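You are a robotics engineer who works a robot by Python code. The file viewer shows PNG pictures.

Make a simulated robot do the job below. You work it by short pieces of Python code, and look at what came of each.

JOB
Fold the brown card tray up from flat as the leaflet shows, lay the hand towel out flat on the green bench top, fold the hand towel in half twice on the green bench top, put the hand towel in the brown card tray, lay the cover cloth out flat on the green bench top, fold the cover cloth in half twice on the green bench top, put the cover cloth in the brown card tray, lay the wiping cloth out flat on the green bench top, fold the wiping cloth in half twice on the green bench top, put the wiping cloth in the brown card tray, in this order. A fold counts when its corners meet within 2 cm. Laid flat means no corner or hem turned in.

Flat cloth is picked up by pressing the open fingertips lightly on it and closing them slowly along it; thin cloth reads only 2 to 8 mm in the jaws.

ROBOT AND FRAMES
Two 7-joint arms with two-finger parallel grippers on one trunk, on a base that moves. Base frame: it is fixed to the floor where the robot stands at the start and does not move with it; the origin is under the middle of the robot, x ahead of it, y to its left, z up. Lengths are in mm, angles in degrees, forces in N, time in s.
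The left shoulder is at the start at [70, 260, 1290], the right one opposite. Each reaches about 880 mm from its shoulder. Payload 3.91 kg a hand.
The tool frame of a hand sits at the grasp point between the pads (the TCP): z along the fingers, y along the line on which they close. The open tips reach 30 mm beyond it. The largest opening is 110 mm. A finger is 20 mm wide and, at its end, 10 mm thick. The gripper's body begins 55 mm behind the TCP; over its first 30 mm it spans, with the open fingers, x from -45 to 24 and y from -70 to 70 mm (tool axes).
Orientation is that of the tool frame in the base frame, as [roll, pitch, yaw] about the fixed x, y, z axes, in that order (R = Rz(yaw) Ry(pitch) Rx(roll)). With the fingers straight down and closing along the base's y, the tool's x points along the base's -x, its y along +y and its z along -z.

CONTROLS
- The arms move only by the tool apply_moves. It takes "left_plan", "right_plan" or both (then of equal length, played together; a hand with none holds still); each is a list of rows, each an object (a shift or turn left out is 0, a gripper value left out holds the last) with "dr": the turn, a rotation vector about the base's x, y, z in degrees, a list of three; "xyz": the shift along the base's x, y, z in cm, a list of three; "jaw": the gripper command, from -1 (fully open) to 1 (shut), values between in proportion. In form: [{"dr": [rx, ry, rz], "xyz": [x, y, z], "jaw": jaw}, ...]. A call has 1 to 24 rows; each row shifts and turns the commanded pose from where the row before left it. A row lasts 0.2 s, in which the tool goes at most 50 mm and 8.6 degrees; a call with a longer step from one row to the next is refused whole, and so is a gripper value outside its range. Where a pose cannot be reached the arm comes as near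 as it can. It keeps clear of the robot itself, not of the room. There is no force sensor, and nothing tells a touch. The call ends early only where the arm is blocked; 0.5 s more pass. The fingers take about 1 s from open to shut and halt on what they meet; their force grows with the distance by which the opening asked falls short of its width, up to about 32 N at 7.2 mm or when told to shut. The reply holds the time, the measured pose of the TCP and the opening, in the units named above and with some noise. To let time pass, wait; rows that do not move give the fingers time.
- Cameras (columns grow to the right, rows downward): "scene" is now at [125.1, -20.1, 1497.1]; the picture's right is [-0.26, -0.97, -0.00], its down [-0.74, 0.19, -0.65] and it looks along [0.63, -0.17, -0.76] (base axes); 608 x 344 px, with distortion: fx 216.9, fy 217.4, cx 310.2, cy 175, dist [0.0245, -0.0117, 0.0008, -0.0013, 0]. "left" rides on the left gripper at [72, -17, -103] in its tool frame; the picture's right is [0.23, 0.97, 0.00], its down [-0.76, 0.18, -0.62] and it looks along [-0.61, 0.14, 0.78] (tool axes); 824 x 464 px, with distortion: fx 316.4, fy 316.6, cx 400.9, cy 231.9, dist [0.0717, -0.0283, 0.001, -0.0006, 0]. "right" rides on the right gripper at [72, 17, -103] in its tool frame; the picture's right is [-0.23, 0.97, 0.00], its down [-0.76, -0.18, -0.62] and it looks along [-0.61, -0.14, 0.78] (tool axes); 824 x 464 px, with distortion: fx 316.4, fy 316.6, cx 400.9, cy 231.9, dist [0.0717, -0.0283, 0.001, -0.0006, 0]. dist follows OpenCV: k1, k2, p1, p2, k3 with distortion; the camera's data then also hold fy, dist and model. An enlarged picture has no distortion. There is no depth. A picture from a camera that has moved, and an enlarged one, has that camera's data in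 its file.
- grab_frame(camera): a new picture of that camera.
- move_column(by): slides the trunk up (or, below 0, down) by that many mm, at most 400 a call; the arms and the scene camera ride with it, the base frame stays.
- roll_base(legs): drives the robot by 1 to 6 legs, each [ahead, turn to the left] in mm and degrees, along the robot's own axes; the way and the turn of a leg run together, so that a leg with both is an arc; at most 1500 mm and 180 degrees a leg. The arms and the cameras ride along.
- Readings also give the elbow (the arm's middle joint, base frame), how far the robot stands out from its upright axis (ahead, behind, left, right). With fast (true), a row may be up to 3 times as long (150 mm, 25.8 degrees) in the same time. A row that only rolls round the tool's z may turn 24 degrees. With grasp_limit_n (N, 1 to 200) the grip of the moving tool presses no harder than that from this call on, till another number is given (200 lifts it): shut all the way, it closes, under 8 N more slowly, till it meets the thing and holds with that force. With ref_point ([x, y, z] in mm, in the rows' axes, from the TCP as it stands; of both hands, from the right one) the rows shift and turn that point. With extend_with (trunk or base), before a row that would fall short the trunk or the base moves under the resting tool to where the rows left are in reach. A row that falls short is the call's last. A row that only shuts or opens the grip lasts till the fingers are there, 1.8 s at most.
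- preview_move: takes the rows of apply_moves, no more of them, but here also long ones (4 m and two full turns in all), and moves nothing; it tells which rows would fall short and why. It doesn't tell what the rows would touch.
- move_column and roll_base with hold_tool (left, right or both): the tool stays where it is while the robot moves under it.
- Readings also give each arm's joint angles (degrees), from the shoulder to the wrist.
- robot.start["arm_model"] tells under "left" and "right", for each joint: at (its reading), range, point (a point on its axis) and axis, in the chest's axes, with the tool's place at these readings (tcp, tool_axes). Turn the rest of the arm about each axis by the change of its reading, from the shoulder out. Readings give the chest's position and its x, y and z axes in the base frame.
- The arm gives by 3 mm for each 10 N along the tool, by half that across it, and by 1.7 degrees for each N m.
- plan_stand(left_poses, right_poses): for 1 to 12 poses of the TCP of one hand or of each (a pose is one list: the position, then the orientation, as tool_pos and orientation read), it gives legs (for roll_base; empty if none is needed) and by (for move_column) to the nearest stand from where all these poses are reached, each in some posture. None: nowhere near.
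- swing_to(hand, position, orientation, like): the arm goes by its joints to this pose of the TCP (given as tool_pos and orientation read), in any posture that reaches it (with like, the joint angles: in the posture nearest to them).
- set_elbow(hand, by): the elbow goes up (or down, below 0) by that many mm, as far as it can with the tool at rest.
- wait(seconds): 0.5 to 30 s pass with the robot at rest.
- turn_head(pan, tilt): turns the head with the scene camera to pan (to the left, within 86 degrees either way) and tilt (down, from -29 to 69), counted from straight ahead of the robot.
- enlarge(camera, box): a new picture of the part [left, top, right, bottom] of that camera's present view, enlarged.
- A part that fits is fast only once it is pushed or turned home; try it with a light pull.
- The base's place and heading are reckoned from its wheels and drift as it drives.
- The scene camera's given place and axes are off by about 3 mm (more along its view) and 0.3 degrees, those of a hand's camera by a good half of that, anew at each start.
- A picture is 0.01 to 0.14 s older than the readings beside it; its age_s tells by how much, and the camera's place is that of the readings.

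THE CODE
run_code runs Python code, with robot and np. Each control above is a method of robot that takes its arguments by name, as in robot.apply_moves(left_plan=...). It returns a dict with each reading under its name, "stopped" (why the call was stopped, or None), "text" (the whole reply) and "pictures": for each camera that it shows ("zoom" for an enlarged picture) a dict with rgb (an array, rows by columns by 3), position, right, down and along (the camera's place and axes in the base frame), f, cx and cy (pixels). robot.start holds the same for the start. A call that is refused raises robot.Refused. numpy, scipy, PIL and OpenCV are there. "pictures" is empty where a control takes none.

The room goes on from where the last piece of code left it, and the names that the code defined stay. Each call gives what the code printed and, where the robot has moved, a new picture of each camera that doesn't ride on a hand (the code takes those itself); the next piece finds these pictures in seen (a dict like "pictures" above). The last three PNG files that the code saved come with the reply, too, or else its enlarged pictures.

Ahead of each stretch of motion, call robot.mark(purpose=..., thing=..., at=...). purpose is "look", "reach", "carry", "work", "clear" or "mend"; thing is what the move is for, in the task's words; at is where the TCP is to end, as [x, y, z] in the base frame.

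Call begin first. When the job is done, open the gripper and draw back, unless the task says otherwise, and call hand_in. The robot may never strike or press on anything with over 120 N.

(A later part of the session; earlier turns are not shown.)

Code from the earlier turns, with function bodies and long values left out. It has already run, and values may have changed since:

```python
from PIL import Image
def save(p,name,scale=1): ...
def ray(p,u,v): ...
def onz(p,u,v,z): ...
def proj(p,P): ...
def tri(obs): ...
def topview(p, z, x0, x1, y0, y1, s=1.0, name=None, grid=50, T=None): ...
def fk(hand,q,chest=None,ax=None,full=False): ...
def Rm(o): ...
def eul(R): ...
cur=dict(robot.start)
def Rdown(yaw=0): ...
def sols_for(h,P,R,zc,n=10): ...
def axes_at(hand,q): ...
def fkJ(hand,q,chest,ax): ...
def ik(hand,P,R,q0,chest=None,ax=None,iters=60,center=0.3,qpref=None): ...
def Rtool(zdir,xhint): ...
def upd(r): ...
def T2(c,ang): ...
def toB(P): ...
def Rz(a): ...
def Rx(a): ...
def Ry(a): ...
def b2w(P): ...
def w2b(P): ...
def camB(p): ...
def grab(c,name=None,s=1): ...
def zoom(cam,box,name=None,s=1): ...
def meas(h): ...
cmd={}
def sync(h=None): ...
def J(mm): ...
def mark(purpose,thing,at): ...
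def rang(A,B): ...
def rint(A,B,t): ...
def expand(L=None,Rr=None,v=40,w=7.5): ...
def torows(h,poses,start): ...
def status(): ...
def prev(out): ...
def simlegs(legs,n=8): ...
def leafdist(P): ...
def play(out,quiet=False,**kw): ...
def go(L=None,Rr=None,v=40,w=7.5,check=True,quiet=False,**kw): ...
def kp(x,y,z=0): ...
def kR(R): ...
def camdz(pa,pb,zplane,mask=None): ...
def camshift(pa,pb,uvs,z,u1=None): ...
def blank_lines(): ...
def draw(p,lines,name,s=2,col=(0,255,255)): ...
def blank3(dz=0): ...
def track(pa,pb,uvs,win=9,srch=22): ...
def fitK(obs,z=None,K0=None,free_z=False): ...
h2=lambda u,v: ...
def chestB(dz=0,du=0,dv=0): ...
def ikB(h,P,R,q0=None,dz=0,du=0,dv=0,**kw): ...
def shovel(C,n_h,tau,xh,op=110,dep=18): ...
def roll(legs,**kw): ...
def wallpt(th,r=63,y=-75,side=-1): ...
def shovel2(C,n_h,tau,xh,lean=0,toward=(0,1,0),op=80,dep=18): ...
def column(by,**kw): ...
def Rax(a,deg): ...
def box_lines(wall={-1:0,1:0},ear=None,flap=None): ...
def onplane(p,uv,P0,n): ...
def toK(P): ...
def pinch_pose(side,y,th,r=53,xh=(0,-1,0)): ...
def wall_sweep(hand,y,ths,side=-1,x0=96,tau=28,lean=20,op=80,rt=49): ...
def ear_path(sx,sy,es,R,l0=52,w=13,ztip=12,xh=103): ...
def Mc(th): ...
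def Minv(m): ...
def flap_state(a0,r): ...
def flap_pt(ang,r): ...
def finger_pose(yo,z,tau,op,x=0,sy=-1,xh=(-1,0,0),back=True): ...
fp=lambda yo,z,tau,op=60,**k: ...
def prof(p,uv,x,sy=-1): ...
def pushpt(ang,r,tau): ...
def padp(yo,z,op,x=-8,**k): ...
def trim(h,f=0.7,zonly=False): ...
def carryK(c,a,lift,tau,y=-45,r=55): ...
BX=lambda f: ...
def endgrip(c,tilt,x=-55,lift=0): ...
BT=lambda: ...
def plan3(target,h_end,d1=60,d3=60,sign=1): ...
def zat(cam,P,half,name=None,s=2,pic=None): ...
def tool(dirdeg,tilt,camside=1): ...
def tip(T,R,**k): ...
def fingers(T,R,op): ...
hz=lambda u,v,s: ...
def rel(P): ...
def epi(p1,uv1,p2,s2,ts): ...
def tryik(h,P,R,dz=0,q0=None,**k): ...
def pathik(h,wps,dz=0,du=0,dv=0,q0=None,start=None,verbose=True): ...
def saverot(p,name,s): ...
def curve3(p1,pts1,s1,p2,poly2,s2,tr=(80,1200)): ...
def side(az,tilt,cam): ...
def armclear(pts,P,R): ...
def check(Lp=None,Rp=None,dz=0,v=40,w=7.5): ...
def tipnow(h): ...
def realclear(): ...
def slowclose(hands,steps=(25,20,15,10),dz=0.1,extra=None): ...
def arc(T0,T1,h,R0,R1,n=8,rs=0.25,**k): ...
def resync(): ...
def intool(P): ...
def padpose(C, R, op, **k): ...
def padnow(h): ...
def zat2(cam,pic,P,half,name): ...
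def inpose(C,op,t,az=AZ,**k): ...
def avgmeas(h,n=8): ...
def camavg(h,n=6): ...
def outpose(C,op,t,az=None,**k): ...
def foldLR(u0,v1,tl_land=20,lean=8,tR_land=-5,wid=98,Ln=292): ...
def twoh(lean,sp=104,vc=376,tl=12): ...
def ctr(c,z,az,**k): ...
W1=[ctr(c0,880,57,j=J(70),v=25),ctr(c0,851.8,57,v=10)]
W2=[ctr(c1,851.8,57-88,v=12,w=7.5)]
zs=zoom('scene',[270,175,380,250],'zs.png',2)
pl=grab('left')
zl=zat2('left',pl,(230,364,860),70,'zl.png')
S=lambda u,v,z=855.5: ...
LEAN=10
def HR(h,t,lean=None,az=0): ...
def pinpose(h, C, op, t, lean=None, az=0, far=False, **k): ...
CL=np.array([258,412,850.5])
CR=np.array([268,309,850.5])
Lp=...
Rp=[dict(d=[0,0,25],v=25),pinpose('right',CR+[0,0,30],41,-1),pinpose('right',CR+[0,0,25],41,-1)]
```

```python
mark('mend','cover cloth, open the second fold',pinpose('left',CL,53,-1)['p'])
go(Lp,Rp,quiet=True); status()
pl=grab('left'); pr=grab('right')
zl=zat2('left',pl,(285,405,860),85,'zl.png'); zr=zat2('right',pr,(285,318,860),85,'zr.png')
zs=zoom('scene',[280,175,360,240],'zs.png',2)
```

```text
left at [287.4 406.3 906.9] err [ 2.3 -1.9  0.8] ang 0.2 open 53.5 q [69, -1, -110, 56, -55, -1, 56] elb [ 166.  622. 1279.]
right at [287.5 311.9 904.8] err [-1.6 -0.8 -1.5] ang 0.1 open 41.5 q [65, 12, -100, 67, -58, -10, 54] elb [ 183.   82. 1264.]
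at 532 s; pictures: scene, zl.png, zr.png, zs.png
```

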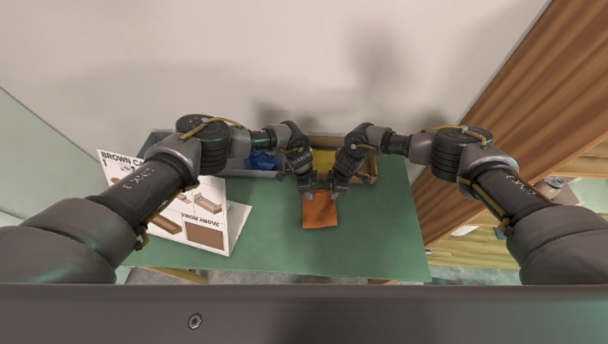

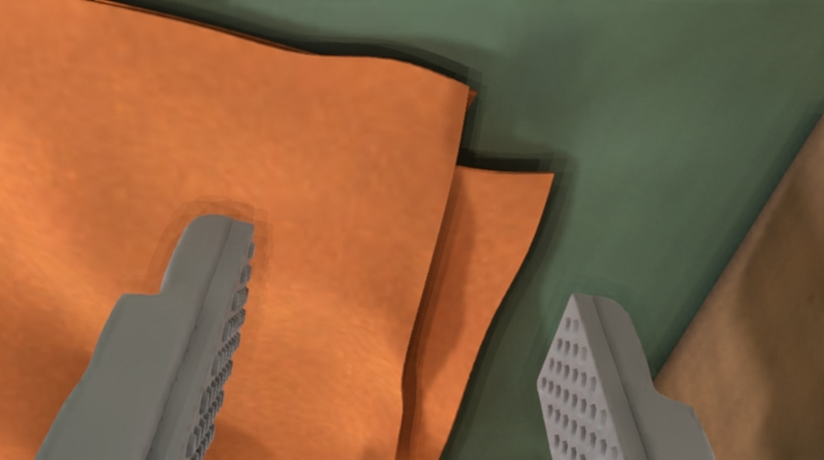

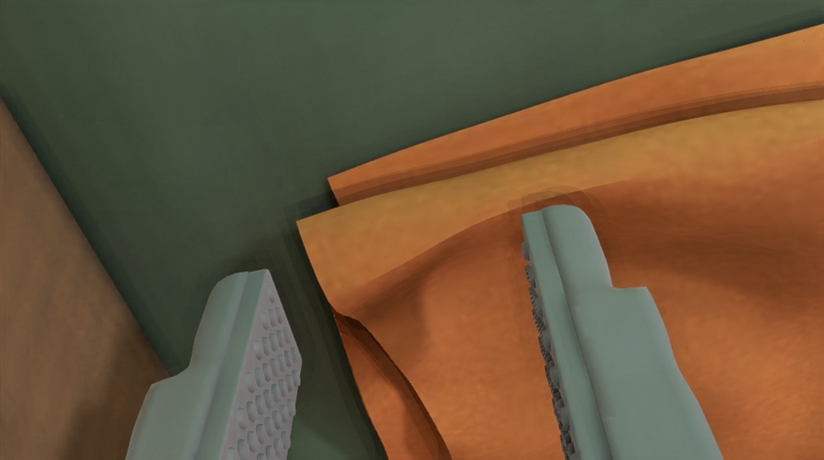

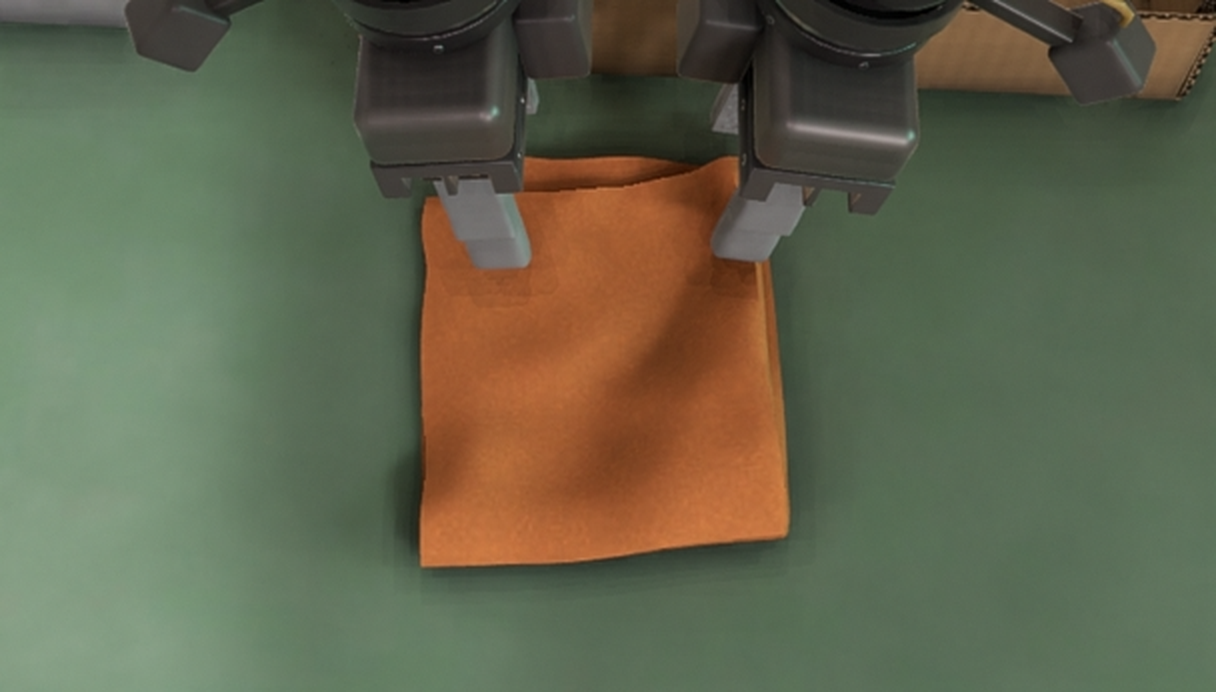

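```python
def lowcorner(h,far=False):
    p,R=meas(h); yh=R[:,1]*np.sign(R[0,1]); return p+R[:,2]*30+R[:,0]*9+yh*cur[h+'_opening']/2*(1 if far else -1)
for h,zz,a,b in(('left',zl,(254,225),(572,294)),('right',zr,(522,214),(268,270))):
    n_,f_=lowcorner(h),lowcorner(h,True); print(h,'model',n_.round(1),f_.round(1),'seen',onz(zz,*a,n_[2]).round(1),onz(zz,*b,f_[2]).round(1))
print('L: L3',[onz(zl,*q,855).round(1).tolist() for q in[(554,174),(528,250),(492,320),(445,450)]],'L4',[onz(zl,*q,860).round(1).tolist() for q in[(470,87),(445,210),(410,340)]],'L1',onz(zl,477,93,853).round(1))
print('R: top',[onz(zr,*q,862).round(1).tolist() for q in[(297,222),(333,308)]],'L3',[onz(zr,*q,859).round(1).tolist() for q in[(345,350),(383,455)]],'L4',[onz(zr,*q,868).round(1).tolist() for q in[(360,320),(400,370),(450,455)]],'bottom',onz(zr,328,179,857).round(1))
print('tri top corner',tri([(zr,297,222),(zs,*hz(737,157,2))]))
save(pl,'l.png'); save(pr,'r.png')
```

```text
left model [260.  410.1 876.4] [313.5 410.  875.2] seen [258.2 409.5 876.4] [313.4 409.2 875.2]
right model [266.3 308.3 874. ] [307.7 308.4 873.4] seen [265.7 310.2 874. ] [309.9 310.6 873.4]
L: L3 [[307.6, 419.1, 855.0], [308.5, 402.4, 855.0], [306.9, 383.8, 855.0], [308.0, 341.4, 855.0]] L4 [[288.0, 433.1, 860.0], [290.0, 410.0, 860.0], [290.9, 378.1, 860.0]] L1 [290.3 429.1 853. ]
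R: top [[304.8, 310.1, 862.0], [304.2, 331.2, 862.0]] L3 [[305.7, 345.5, 859.0], [306.2, 381.7, 859.0]] L4 [[298.6, 330.5, 868.0], [294.2, 345.7, 868.0], [289.3, 375.4, 868.0]] bottom [297.8 306.1 857. ]
tri top corner (array([306.8, 312.3, 860.3]), [1.7, 1.7])
at 532 s; pictures: l.png, r.png
```

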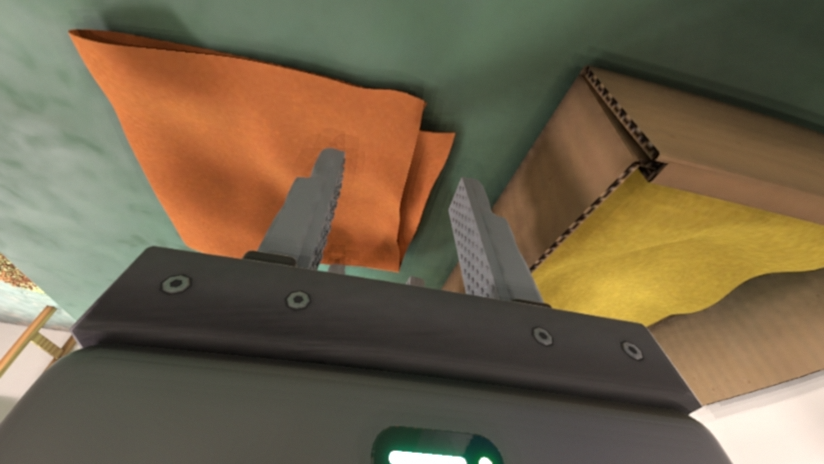

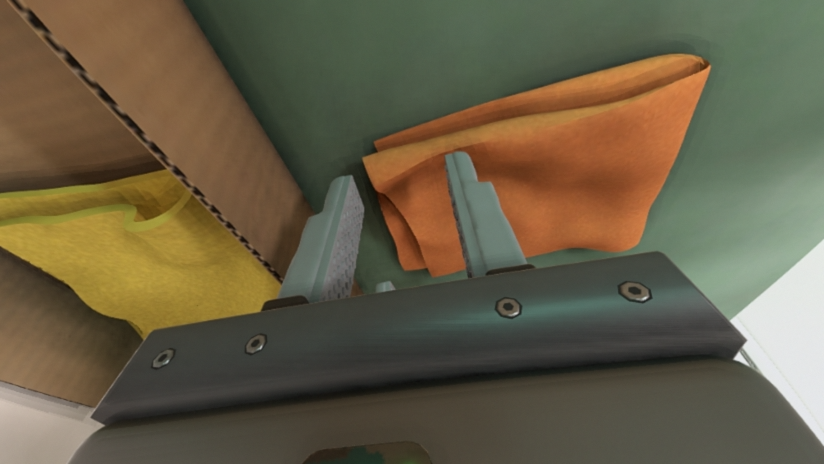

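```python
LEAN=11.5
CL=np.array([261.5,414.0,850.6]); CR=np.array([269.5,315.0,850.6])
def stage(h,C,op,t,dz=0,**k): return pinpose(h,C+[0,0,7*np.sin(np.radians(max(t,0)))+dz],op,t,**k)
L1=[stage('left',CL,48,-1,12,v=14),stage('left',CL,48,-1,v=6)]; R1=[stage('right',CR,38,2,12,v=14),stage('right',CR,38,2,v=6)]
L2=[stage('left',CL,42,-1),stage('left',CL,38,3),stage('left',CL,34,7.5)]
R2=[stage('right',CR,38,2),stage('right',CR,33,5),stage('right',CR,29,9)]
check(L1+L2,R1+R2)
go(L1,R1,quiet=True); status(); print(lowcorner('left',True),lowcorner('right',True))
def both(name,half=70,PL=(285,408,860),PR=(287,320,860)):
    global pl,pr,zl,zr
    pl=grab('left'); pr=grab('right'); zl=zat2('left',pl,PL,half,None); zr=zat2('right',pr,PR,half,None)
    im=np.hstack([zl['rgb'],zr['rgb']]); Image.fromarray(im).save(name); return im
_=both('m.png')
```

```text
left rows 6 err 0 margin 22 leaf 44 shelf 564 bodyz 924 q [60, 5, -98, 65, -52, -21, 50] elb [ 143.  660. 1234.]
right rows 6 err 0 margin 28 leaf 307 shelf 187 bodyz 922 q [58, 16, -94, 75, -52, -27, 51] elb [ 156.   58. 1227.]
every row is in reach
left at [285.4 410.3 882.8] err [-0.6 -0.8  1.4] ang 0.2 open 48.1 q [66, -2, -111, 51, -52, 1, 53] elb [ 159.  612. 1263.]
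right at [285.3 317.2 884. ] err [-2.1 -0.5  1.3] ang 0.4 open 37.6 q [62, 13, -100, 66, -53, -13, 52] elb [ 173.   84. 1247.]
[308.9 413.1 851.2] [305.3 314.3 853.6]
at 533 s; pictures: scene, m.png
```

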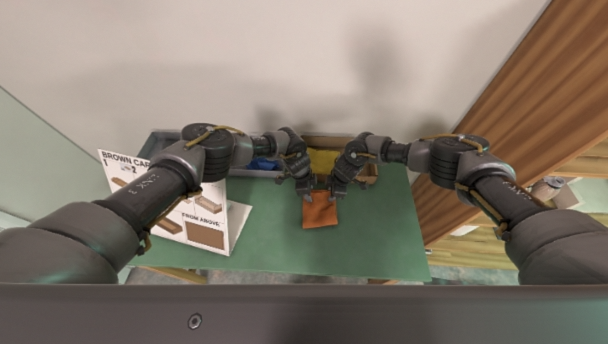

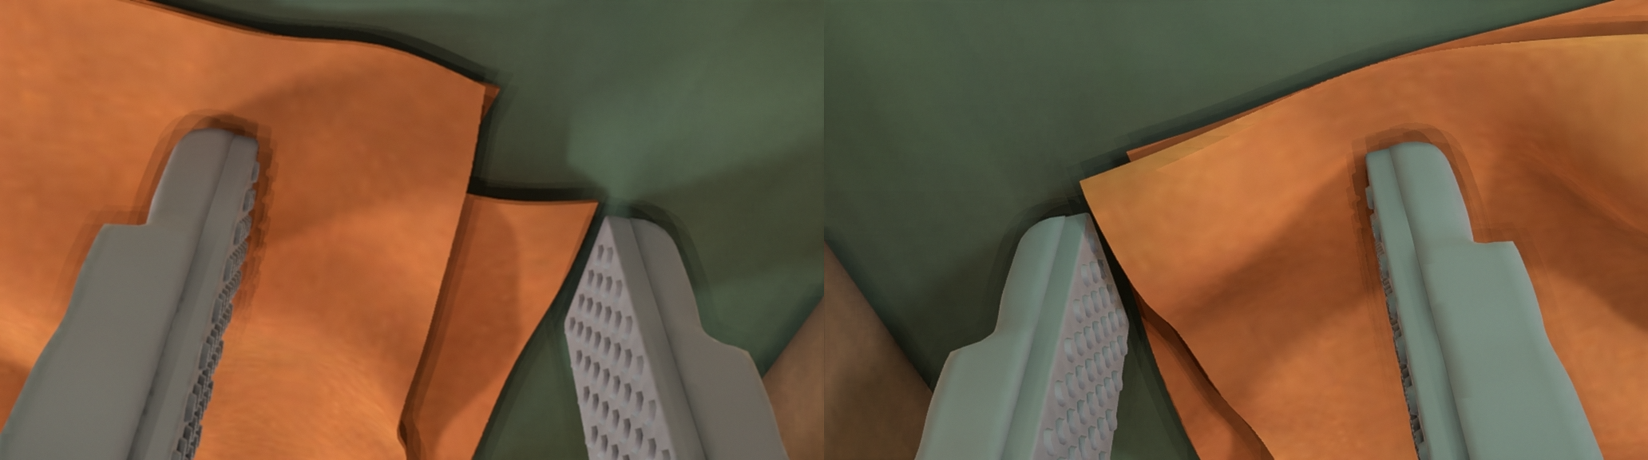

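```python
L2=[stage('left',CL,43,-0.5),stage('left',CL,39,3.5),stage('left',CL,35,7.5)]
R2=[stage('right',CR,38,2),stage('right',CR,34,5),stage('right',CR,30,9)]
go(L2,R2,quiet=True,check=False); status(); print(lowcorner('left',True),lowcorner('right',True),lowcorner('left'),lowcorner('right'))
_=both('m.png')
```

```text
left at [276.  410.  886.3] err [ 1.1 -1.6  1.6] ang 0.2 open 37.8 q [66, 3, -111, 67, -46, -14, 59] elb [ 160.  650. 1260.]
right at [278.2 317.7 886.3] err [-1.4  0.3  1.5] ang 0.2 open 30.1 q [61, 16, -101, 76, -49, -23, 55] elb [ 169.   64. 1245.]
[298.6 413.3 857.7] [297.7 314.4 857.7] [261.2 412.4 853. ] [268.  315.2 853.2]
at 535 s; pictures: scene, m.png
```

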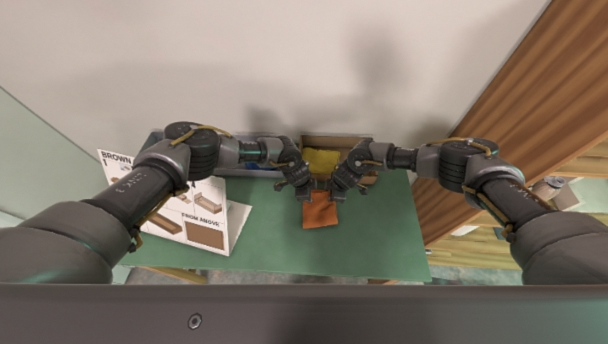

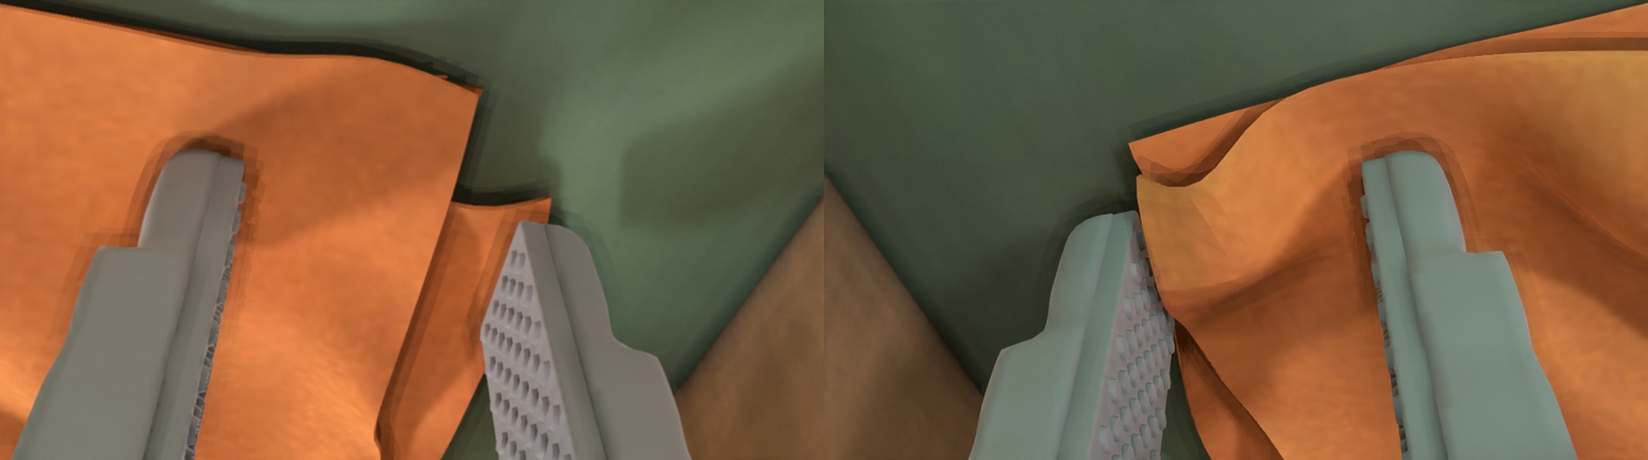

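```python
go([stage('left',CL,43,6),stage('left',CL,50,3),stage('left',CL,50,-2,n=2),stage('left',CL,45,-2),stage('left',CL,40,-2.2,n=2)],None,quiet=True,check=False)
status(); print(lowcorner('left',True),lowcorner('left'))
_=both('m.png')
```

```text
left at [283.  411.1 882.3] err [0.3 0.1 1.3] ang 0.6 open 40.1 q [66, -2, -112, 51, -52, 3, 53] elb [ 159.  612. 1264.]
right at [277.9 317.8 886.3] err [-1.8  0.3  1.5] ang 0.1 open 30.2 q [61, 16, -101, 76, -49, -23, 55] elb [ 169.   64. 1245.]
[301.6 414.  850.2] [261.5 414.1 852.1]
at 536 s; pictures: scene, m.png
```

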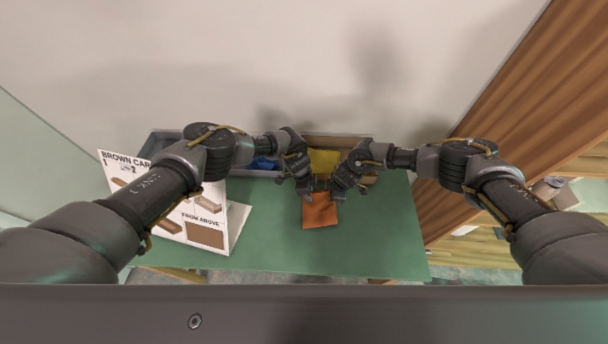

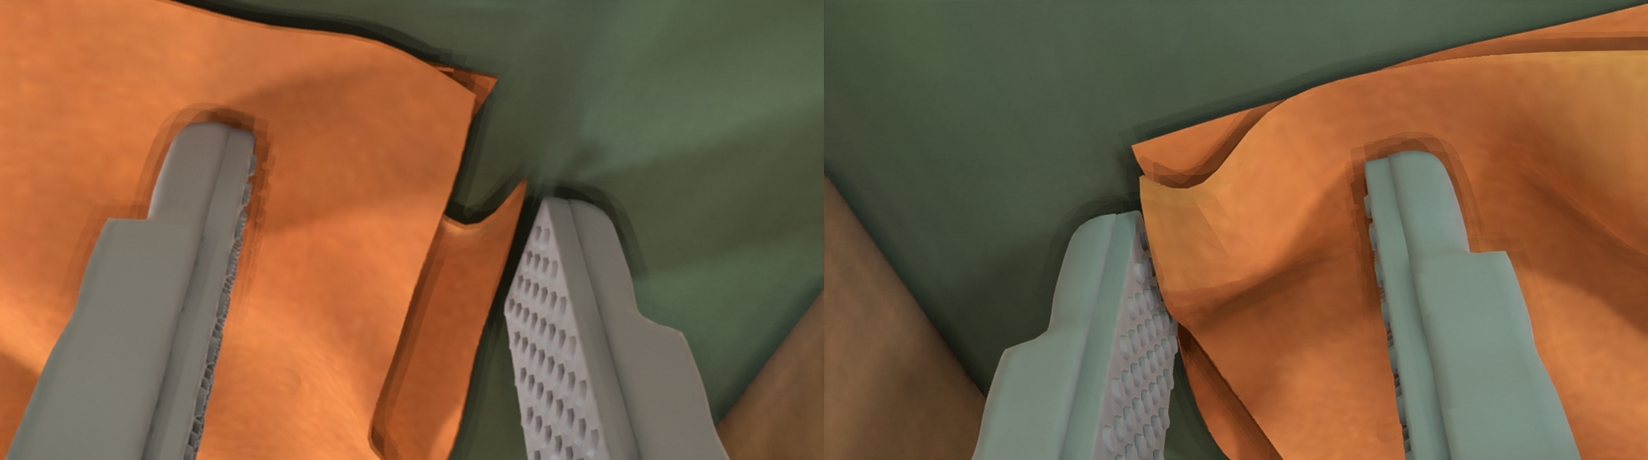

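```python
L3_=[stage('left',CL,36,0),stage('left',CL,32,5),stage('left',CL,27,9.5),stage('left',CL,22,12),stage('left',CL,18,13,1)]
R3_=[stage('right',CR,30,9),stage('right',CR,30,9),stage('right',CR,26,10.5),stage('right',CR,22,12),stage('right',CR,18,13,1)]
go(L3_,R3_,quiet=True,check=False); status(); print(lowcorner('left',True),lowcorner('right',True),lowcorner('left'),lowcorner('right'))
_=both('m.png',PL=(275,412,860),PR=(280,315,860))
```

```text
left at [265.5 410.4 887.5] err [ 2.  -1.1  1.9] ang 0.2 open 17.3 q [65, 6, -111, 74, -44, -24, 61] elb [ 156.  662. 1258.]
right at [271.  317.5 886.5] err [-0.5 -0.1  0.9] ang 0.3 open 16.7 q [60, 17, -102, 81, -46, -30, 56] elb [ 162.   52. 1239.]
[280.7 413.8 858.9] [286.  314.1 857.9] [263.8 413.  855.2] [269.7 314.8 854.2]
at 538 s; pictures: scene, m.png
```

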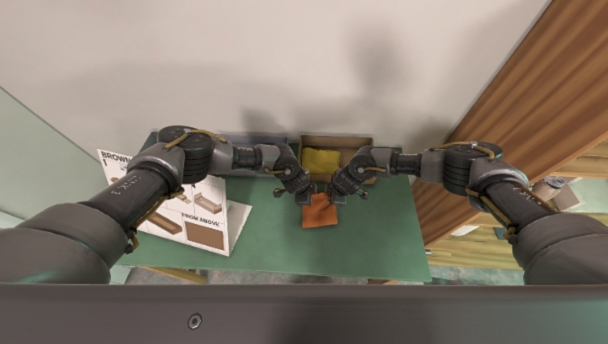

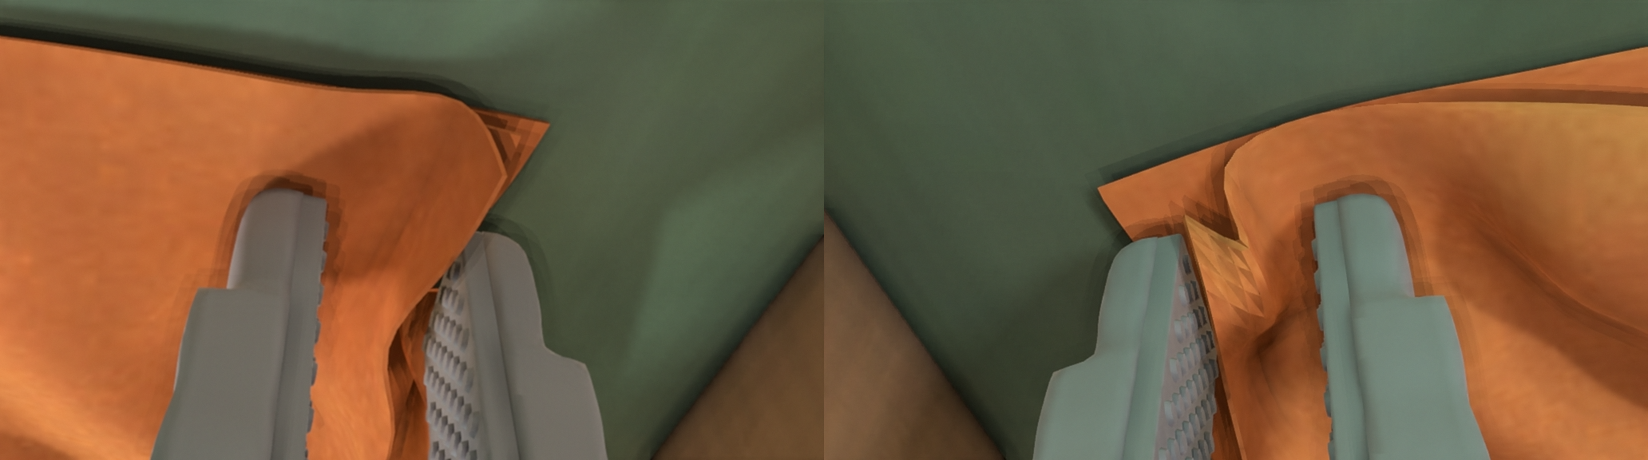

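```python
go([stage('left',CL+[1,0,0],13,12,3),stage('left',CL+[3,0,0],8,10,4.5),stage('left',CL+[4,0,0],4,8,5,j=1,n=3)],
   [stage('right',CR+[1,0,0],13,12,3),stage('right',CR+[3,0,0],8,10,4.5),stage('right',CR+[4,0,0],4,8,5,j=1,n=3)],quiet=True,check=False)
status(); TL=tipnow('left'); TR=tipnow('right'); print(TL,TR)
go([tip(TL+[-8,0,14],HR('left',5),v=10),tip(TL+[-40,0,48],HR('left',3),v=20)],[tip(TR+[-8,0,14],HR('right',5),v=10),tip(TR+[-40,0,48],HR('right',3),v=20)],quiet=True)
status(); pl=grab('left','l.png'); pr=grab('right','r.png'); zs=zoom('scene',[280,175,360,240],'zs.png',2)
```

```text
left at [263.2 409.5 888.2] err [-0.1 -1.7  0.4] ang 0.3 open 2.3 q [66, 5, -110, 71, -47, -18, 60] elb [ 157.  661. 1260.]
right at [269.8 317.  886.9] err [-1.5 -0.9 -0.9] ang 0.3 open 3.3 q [61, 16, -100, 77, -50, -24, 56] elb [ 167.   58. 1244.]
[267.5 405.2 858.6] [275.5 323.8 858.6]
left at [227.2 410.3 935.3] err [ 1.3 -0.9 -0.7] ang 0.4 open 2.3 q [70, 8, -107, 83, -55, -16, 69] elb [ 169.  674. 1288.]
right at [231.7 319.  933. ] err [-2.3  1.3 -3. ] ang 0.4 open 3.1 q [64, 18, -98, 89, -60, -23, 67] elb [ 172.   47. 1266.]
at 541 s; pictures: scene, l.png, r.png, zs.png
```

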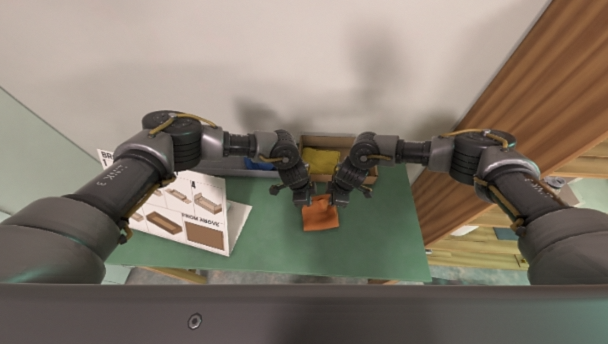

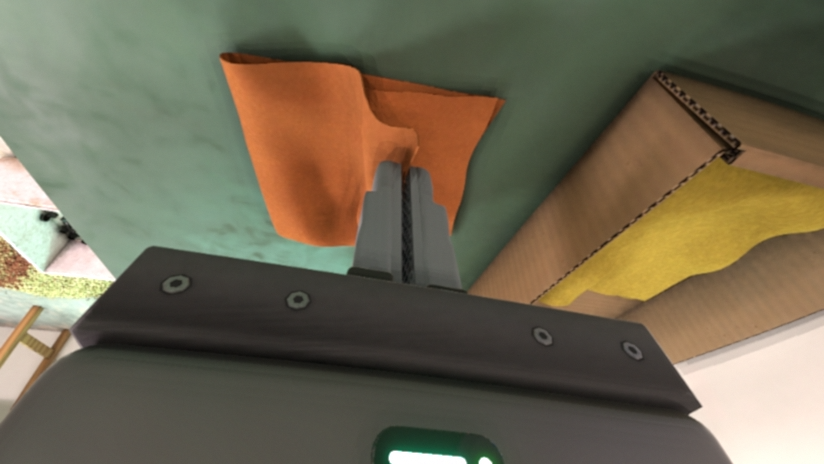

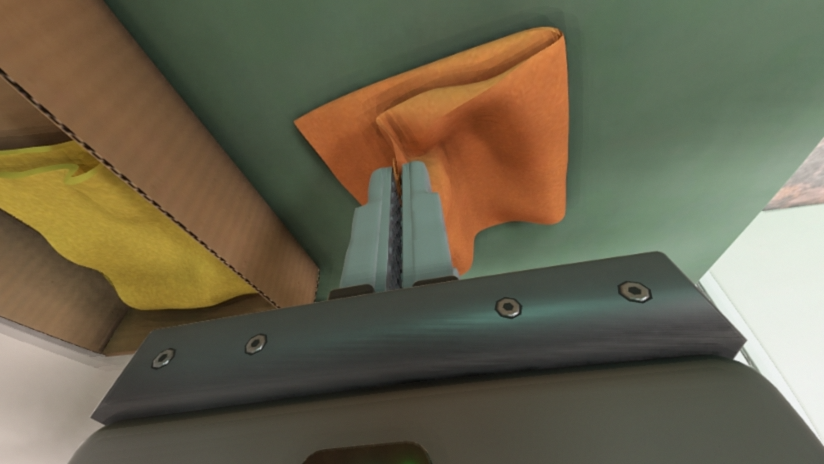

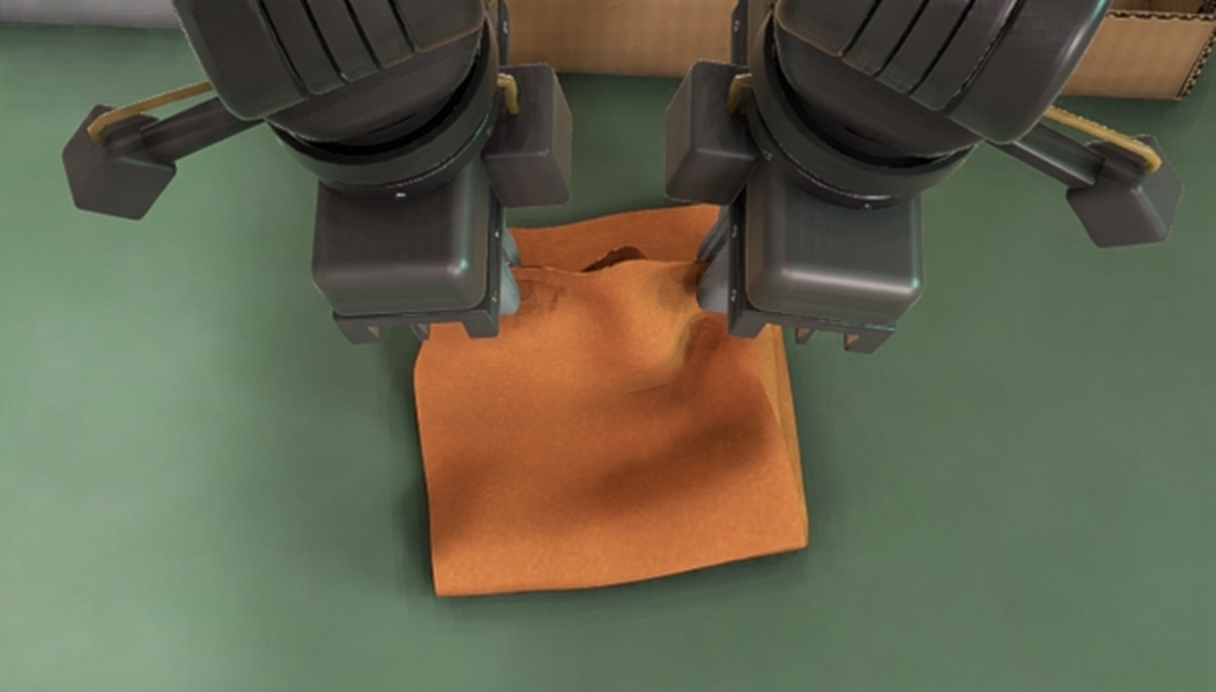

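```python
S=lambda u,v,z=855.5:onz(zs,*hz(u,v,2),z).round(1)
print('crease',S(437,596,858),S(807,546,858),'L1',onz(pl,505,100,853).round(1),'farR',onz(pr,294,122,857).round(1))
def tw(uL,vL,zL,uR,vR,zR,t,az=4,**k): return tip((uL,vL,zL),HR('left',t,az=az),**k),tip((uR,vR,zR),HR('right',t,az=az),**k)
P=[tw(150,399,958,162,318,956,3,v=25),tw(128,397,960,140,316,958,6,v=20),tw(62,392,905,72,311,905,12,v=22)]
check([p[0] for p in P],[p[1] for p in P])
go([p[0] for p in P],[p[1] for p in P],quiet=True); status()
pl=grab('left','l.png'); pr=grab('right','r.png'); zs=zoom('scene',[270,180,370,270],'zs.png',2)
```

```text
crease [135.5 416.  858. ] [158.5 290.6 858. ] L1 [283.2 428.2 853. ] farR [294.7 309.7 857. ]
left rows 11 err 0 margin 14 leaf 71 shelf 561 bodyz 967 q [62, 1, -115, 113, -70, -51, 111] elb [ 145.  636. 1235.]
right rows 11 err 0 margin 18 leaf 291 shelf 154 bodyz 967 q [59, 18, -111, 121, -65, -55, 93] elb [ 152.   44. 1226.]
every row is in reach
left at [ 57.3 396.4 932.6] err [ 1.9 -1.  -1.2] ang 0.4 open 2.3 q [62, 1, -116, 112, -68, -51, 110] elb [ 147.  636. 1238.]
right at [ 65.7 304.7 933. ] err [-0.5 -0.1 -0.8] ang 0.3 open 3.1 q [56, 19, -107, 120, -67, -55, 91] elb [ 143.   38. 1212.]
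at 544 s; pictures: scene, l.png, r.png, zs.png
```

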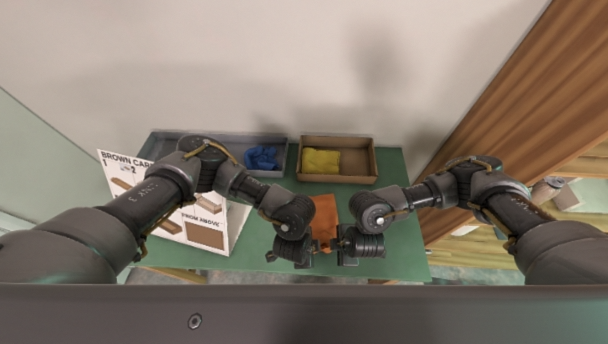

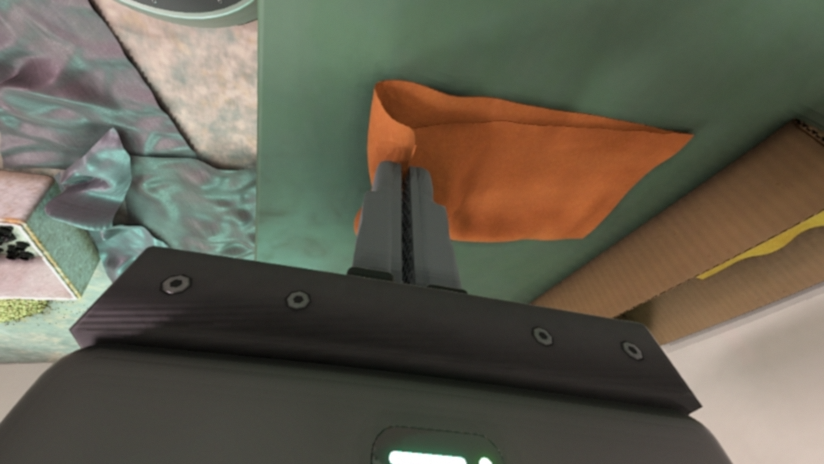

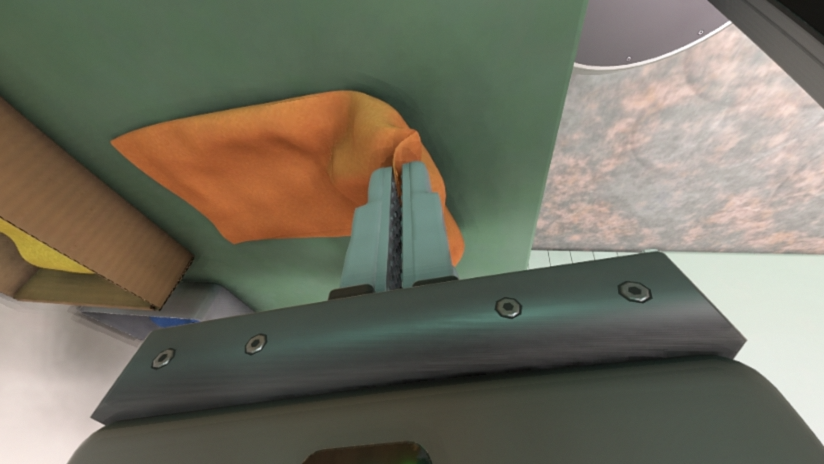

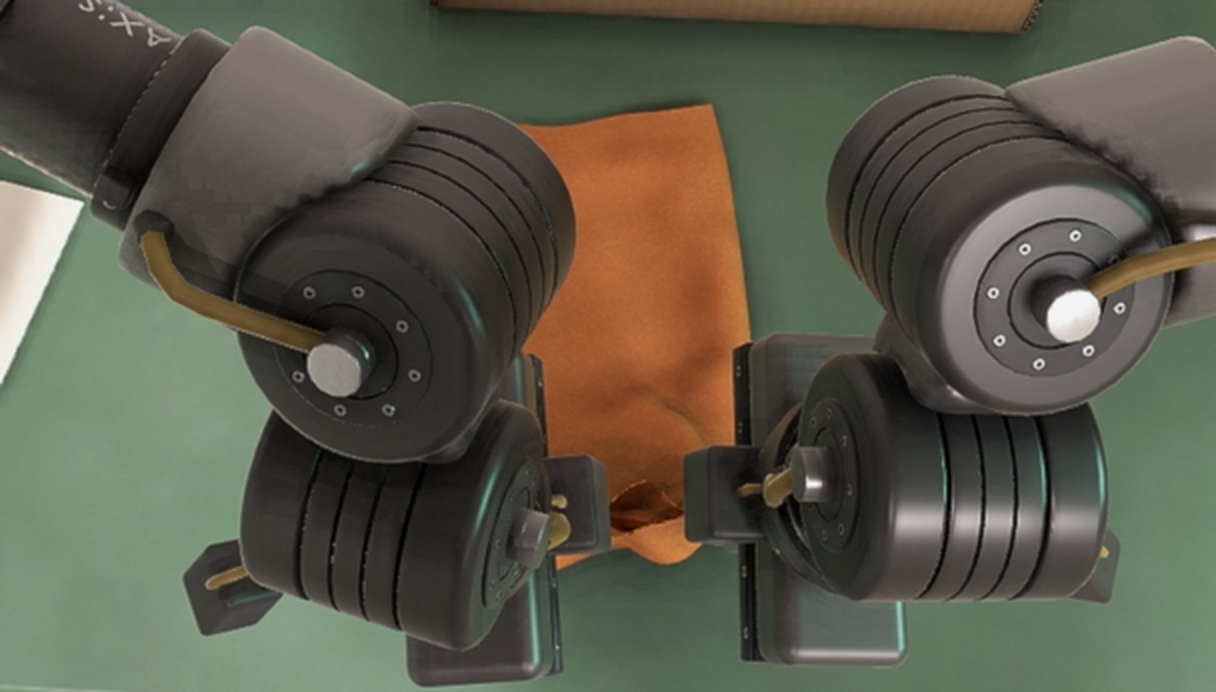

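```python
P=[tw(40,392,876,48,306,876,12,v=18),tw(30,392,859,37,304,859,10,v=10)]
go([p[0] for p in P],[p[1] for p in P],quiet=True); status()
FL=lowcorner('left',True); FR=lowcorner('right',True); print(FL,FR)
FL[2]=856.5; FR[2]=856.5
mark('clear','cover cloth',cmd['left'][0]+[-20,0,30])
Lp=[pinpose('left',FL,op,t,az=4,far=True) for op,t in((12,6),(22,2),(32,-2),(42,-4))]
Rp=[pinpose('right',FR,op,t,az=4,far=True) for op,t in((12,6),(22,2),(32,-2),(42,-4))]
check(Lp,Rp)
go(Lp,Rp,quiet=True); status()
pl=grab('left','l.png'); pr=grab('right','r.png'); zs=zoom('scene',[270,180,370,270],'zs.png',2)
```

```text
left at [ 26.2 394.9 888.3] err [ 1.8 -2.6  0.3] ang 0.4 open 2.3 q [56, 3, -119, 108, -58, -54, 100] elb [ 124.  642. 1202.]
right at [ 32.8 297.1 887.1] err [ 0.6 -0.6 -0.9] ang 0.6 open 3.1 q [48, 22, -109, 116, -53, -59, 76] elb [ 108.   14. 1179.]
[ 32.3 398.1 857.7] [ 40.  294.7 856.7]
left rows 4 err 0 margin 20 leaf 53 shelf 575 bodyz 929 q [51, 8, -107, 104, -64, -39, 89] elb [ 106.  675. 1183.]
right rows 4 err 0 margin 21 leaf 316 shelf 159 bodyz 929 q [49, 23, -102, 112, -63, -41, 77] elb [ 111.   14. 1183.]
every row is in reach
left at [ 14.  392.5 888.5] err [ 0.4 -1.7 -0.6] ang 0.2 open 42.3 q [58, 5, -116, 105, -56, -36, 93] elb [ 130.  655. 1210.]
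right at [ 19.8 294.6 888.2] err [-1.2 -1.3 -0.9] ang 0.3 open 42.2 q [52, 22, -108, 113, -59, -40, 79] elb [ 125.   21. 1195.]
at 547 s; pictures: scene, l.png, r.png, zs.png
```

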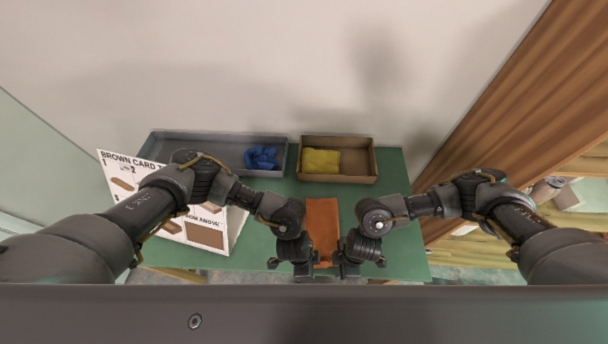

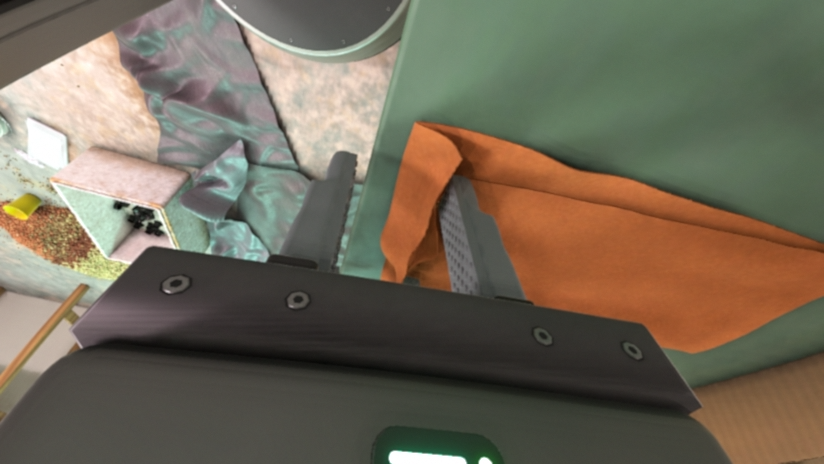

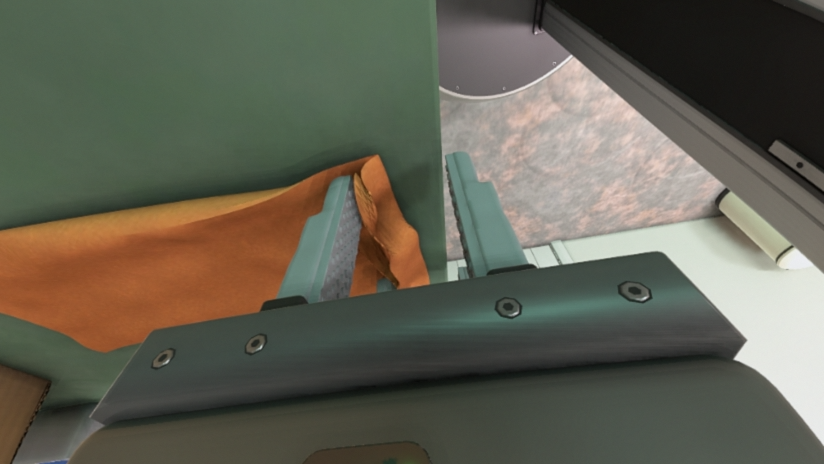

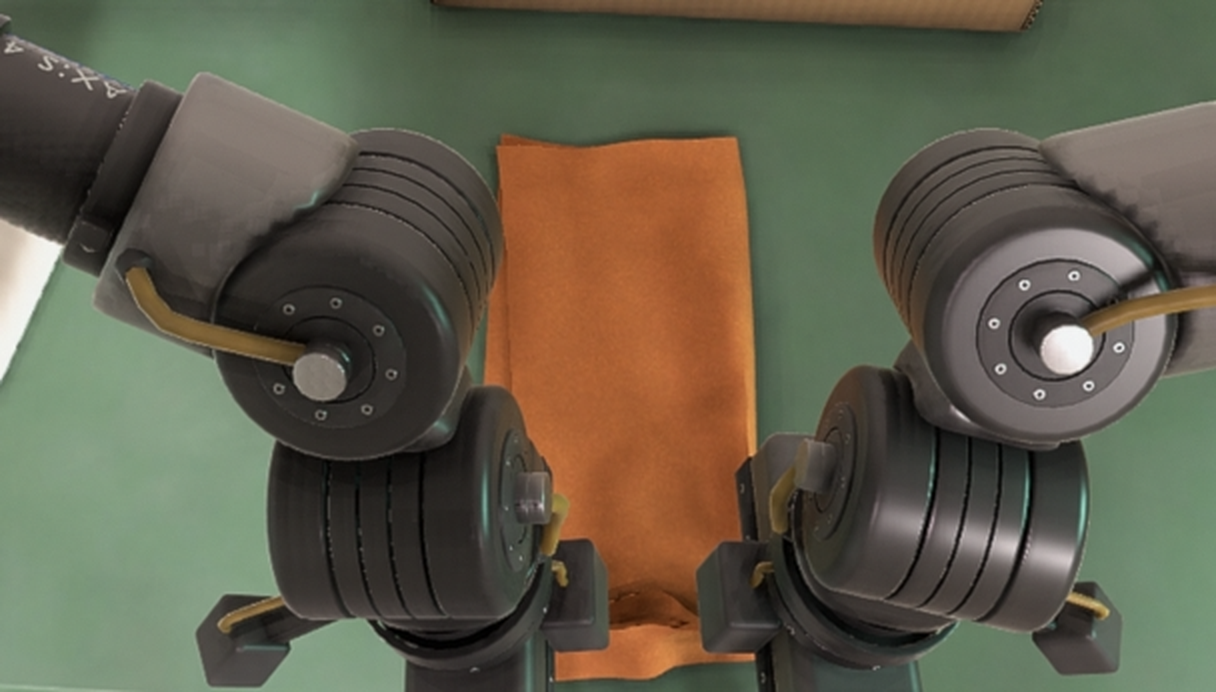

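```python
_=both('m.png',half=70,PL=(25,400,862),PR=(30,295,862))
print(lowcorner('left',True),lowcorner('right',True))
print('L',onz(pl,415,123,855).round(1),onz(pl,462,158,870).round(1),'R',onz(pr,378,155,857).round(1), 'edge',onz(pl,385,110,852).round(1),onz(pr,440,100,854).round(1))
```

```text
[ 32.8 396.4 856. ] [ 39.1 293.3 855.7]
L [  9.9 412.2 855. ] [ 30.7 412.7 870. ] R [ 26.4 286.9 857. ] edge [ -3.6 411.8 852. ] [ -2.9 268.9 854. ]
at 547 s; pictures: m.png
```

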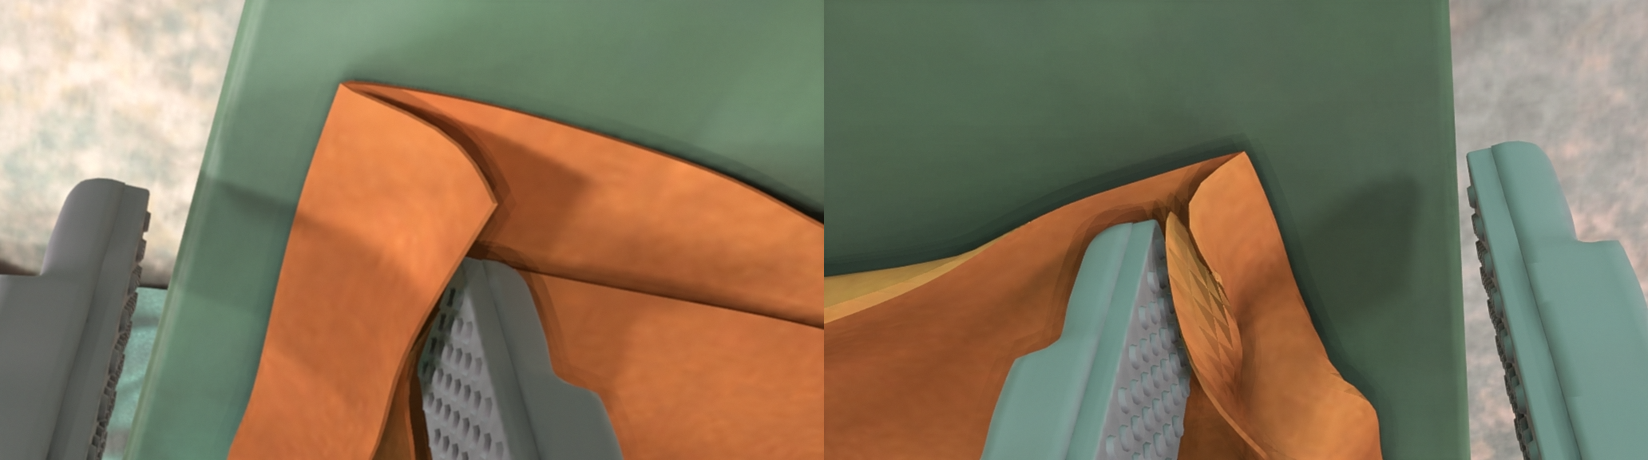

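```python
mark('work','cover cloth hem',cmd['left'][0]+[-50,0,0])
arcL=[(29,859.5),(25,866),(18,871),(9,872),(-1,866),(-10,858),(-19,855)]
arcR=[(36.5,860),(34,867),(29,874),(21,876),(11,869),(1,859),(-8,855.5)]
Lp=[pinpose('left',(u,397.5,z),42,-4,az=4,far=True) for u,z in arcL]; Rp=[pinpose('right',(u,293.5,z),42,-4,az=4,far=True) for u,z in arcR]
check(Lp,Rp)
go(Lp[:4],Rp[:4],quiet=True); a=both('m.png',half=70,PL=(10,400,862),PR=(20,295,862))
```

```text
left rows 7 err 0 margin 18 leaf 54 shelf 576 bodyz 932 q [48, 6, -110, 109, -66, -46, 96] elb [  91.  663. 1165.]
right rows 7 err 0 margin 19 leaf 317 shelf 159 bodyz 932 q [46, 21, -107, 117, -63, -47, 83] elb [ 101.   22. 1169.]
every row is in reach
at 548 s; pictures: scene, m.png
```

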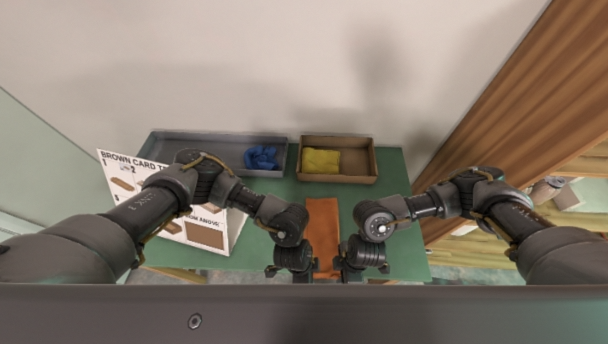

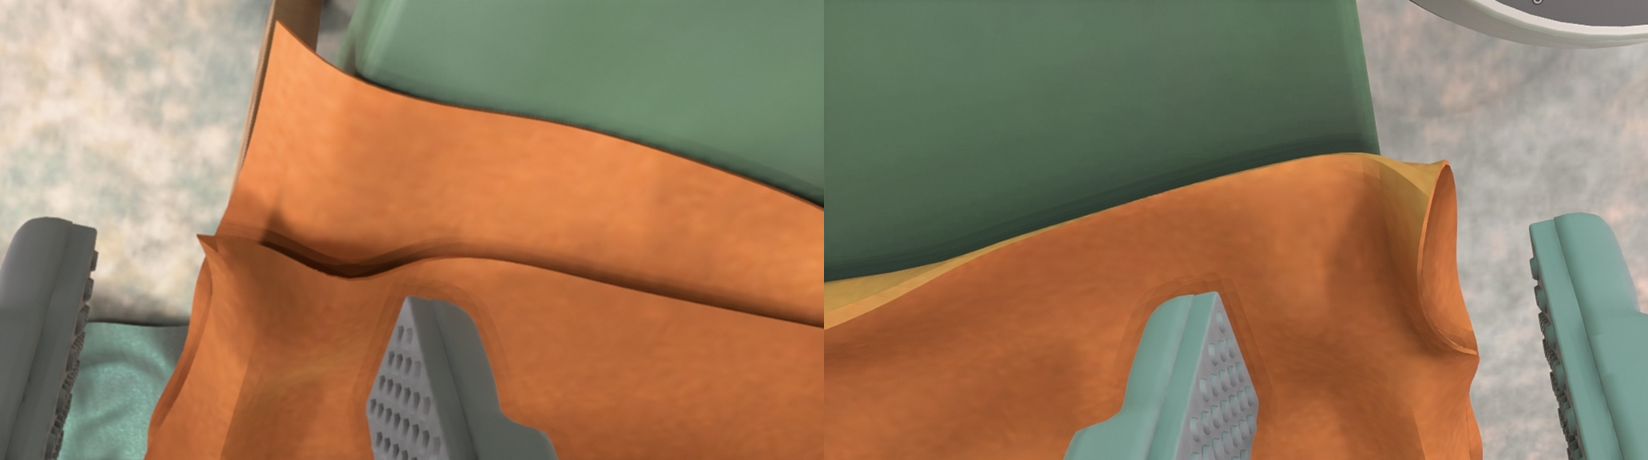

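```python
print('L4 corner',onz(zl,278,20,848).round(1),'L4 side',[onz(zl,*q,854).round(1).tolist() for q in[(380,87),(560,126),(820,208)]])
print('L3 corner',onz(zl,197,235,856).round(1),'L3 side',[onz(zl,*q,857).round(1).tolist() for q in[(350,276),(460,257),(640,289),(820,326)]])
print('spine',[onz(zr,*q,858).round(1).tolist() for q in[(622,161),(530,153),(330,196),(120,258),(0,281)]])
save(pl,'l.png'); save(pr,'r.png'); zs=zoom('scene',[270,185,375,285],'zs.png',2)
```

```text
L4 corner [-16.6 415.3 848. ] L4 side [[-1.0, 413.9, 854.0], [24.2, 416.7, 854.0], [64.2, 417.6, 854.0]]
L3 corner [-18.8 383.1 856. ] L3 side [[5.7, 384.9, 857.0], [19.8, 394.1, 857.0], [47.4, 398.2, 857.0], [75.8, 401.6, 857.0]]
spine [[-13.0, 292.9, 858.0], [0.2, 288.8, 858.0], [30.4, 289.6, 858.0], [64.3, 293.4, 858.0], [83.3, 293.5, 858.0]]
at 548 s; pictures: l.png, r.png, zs.png
```

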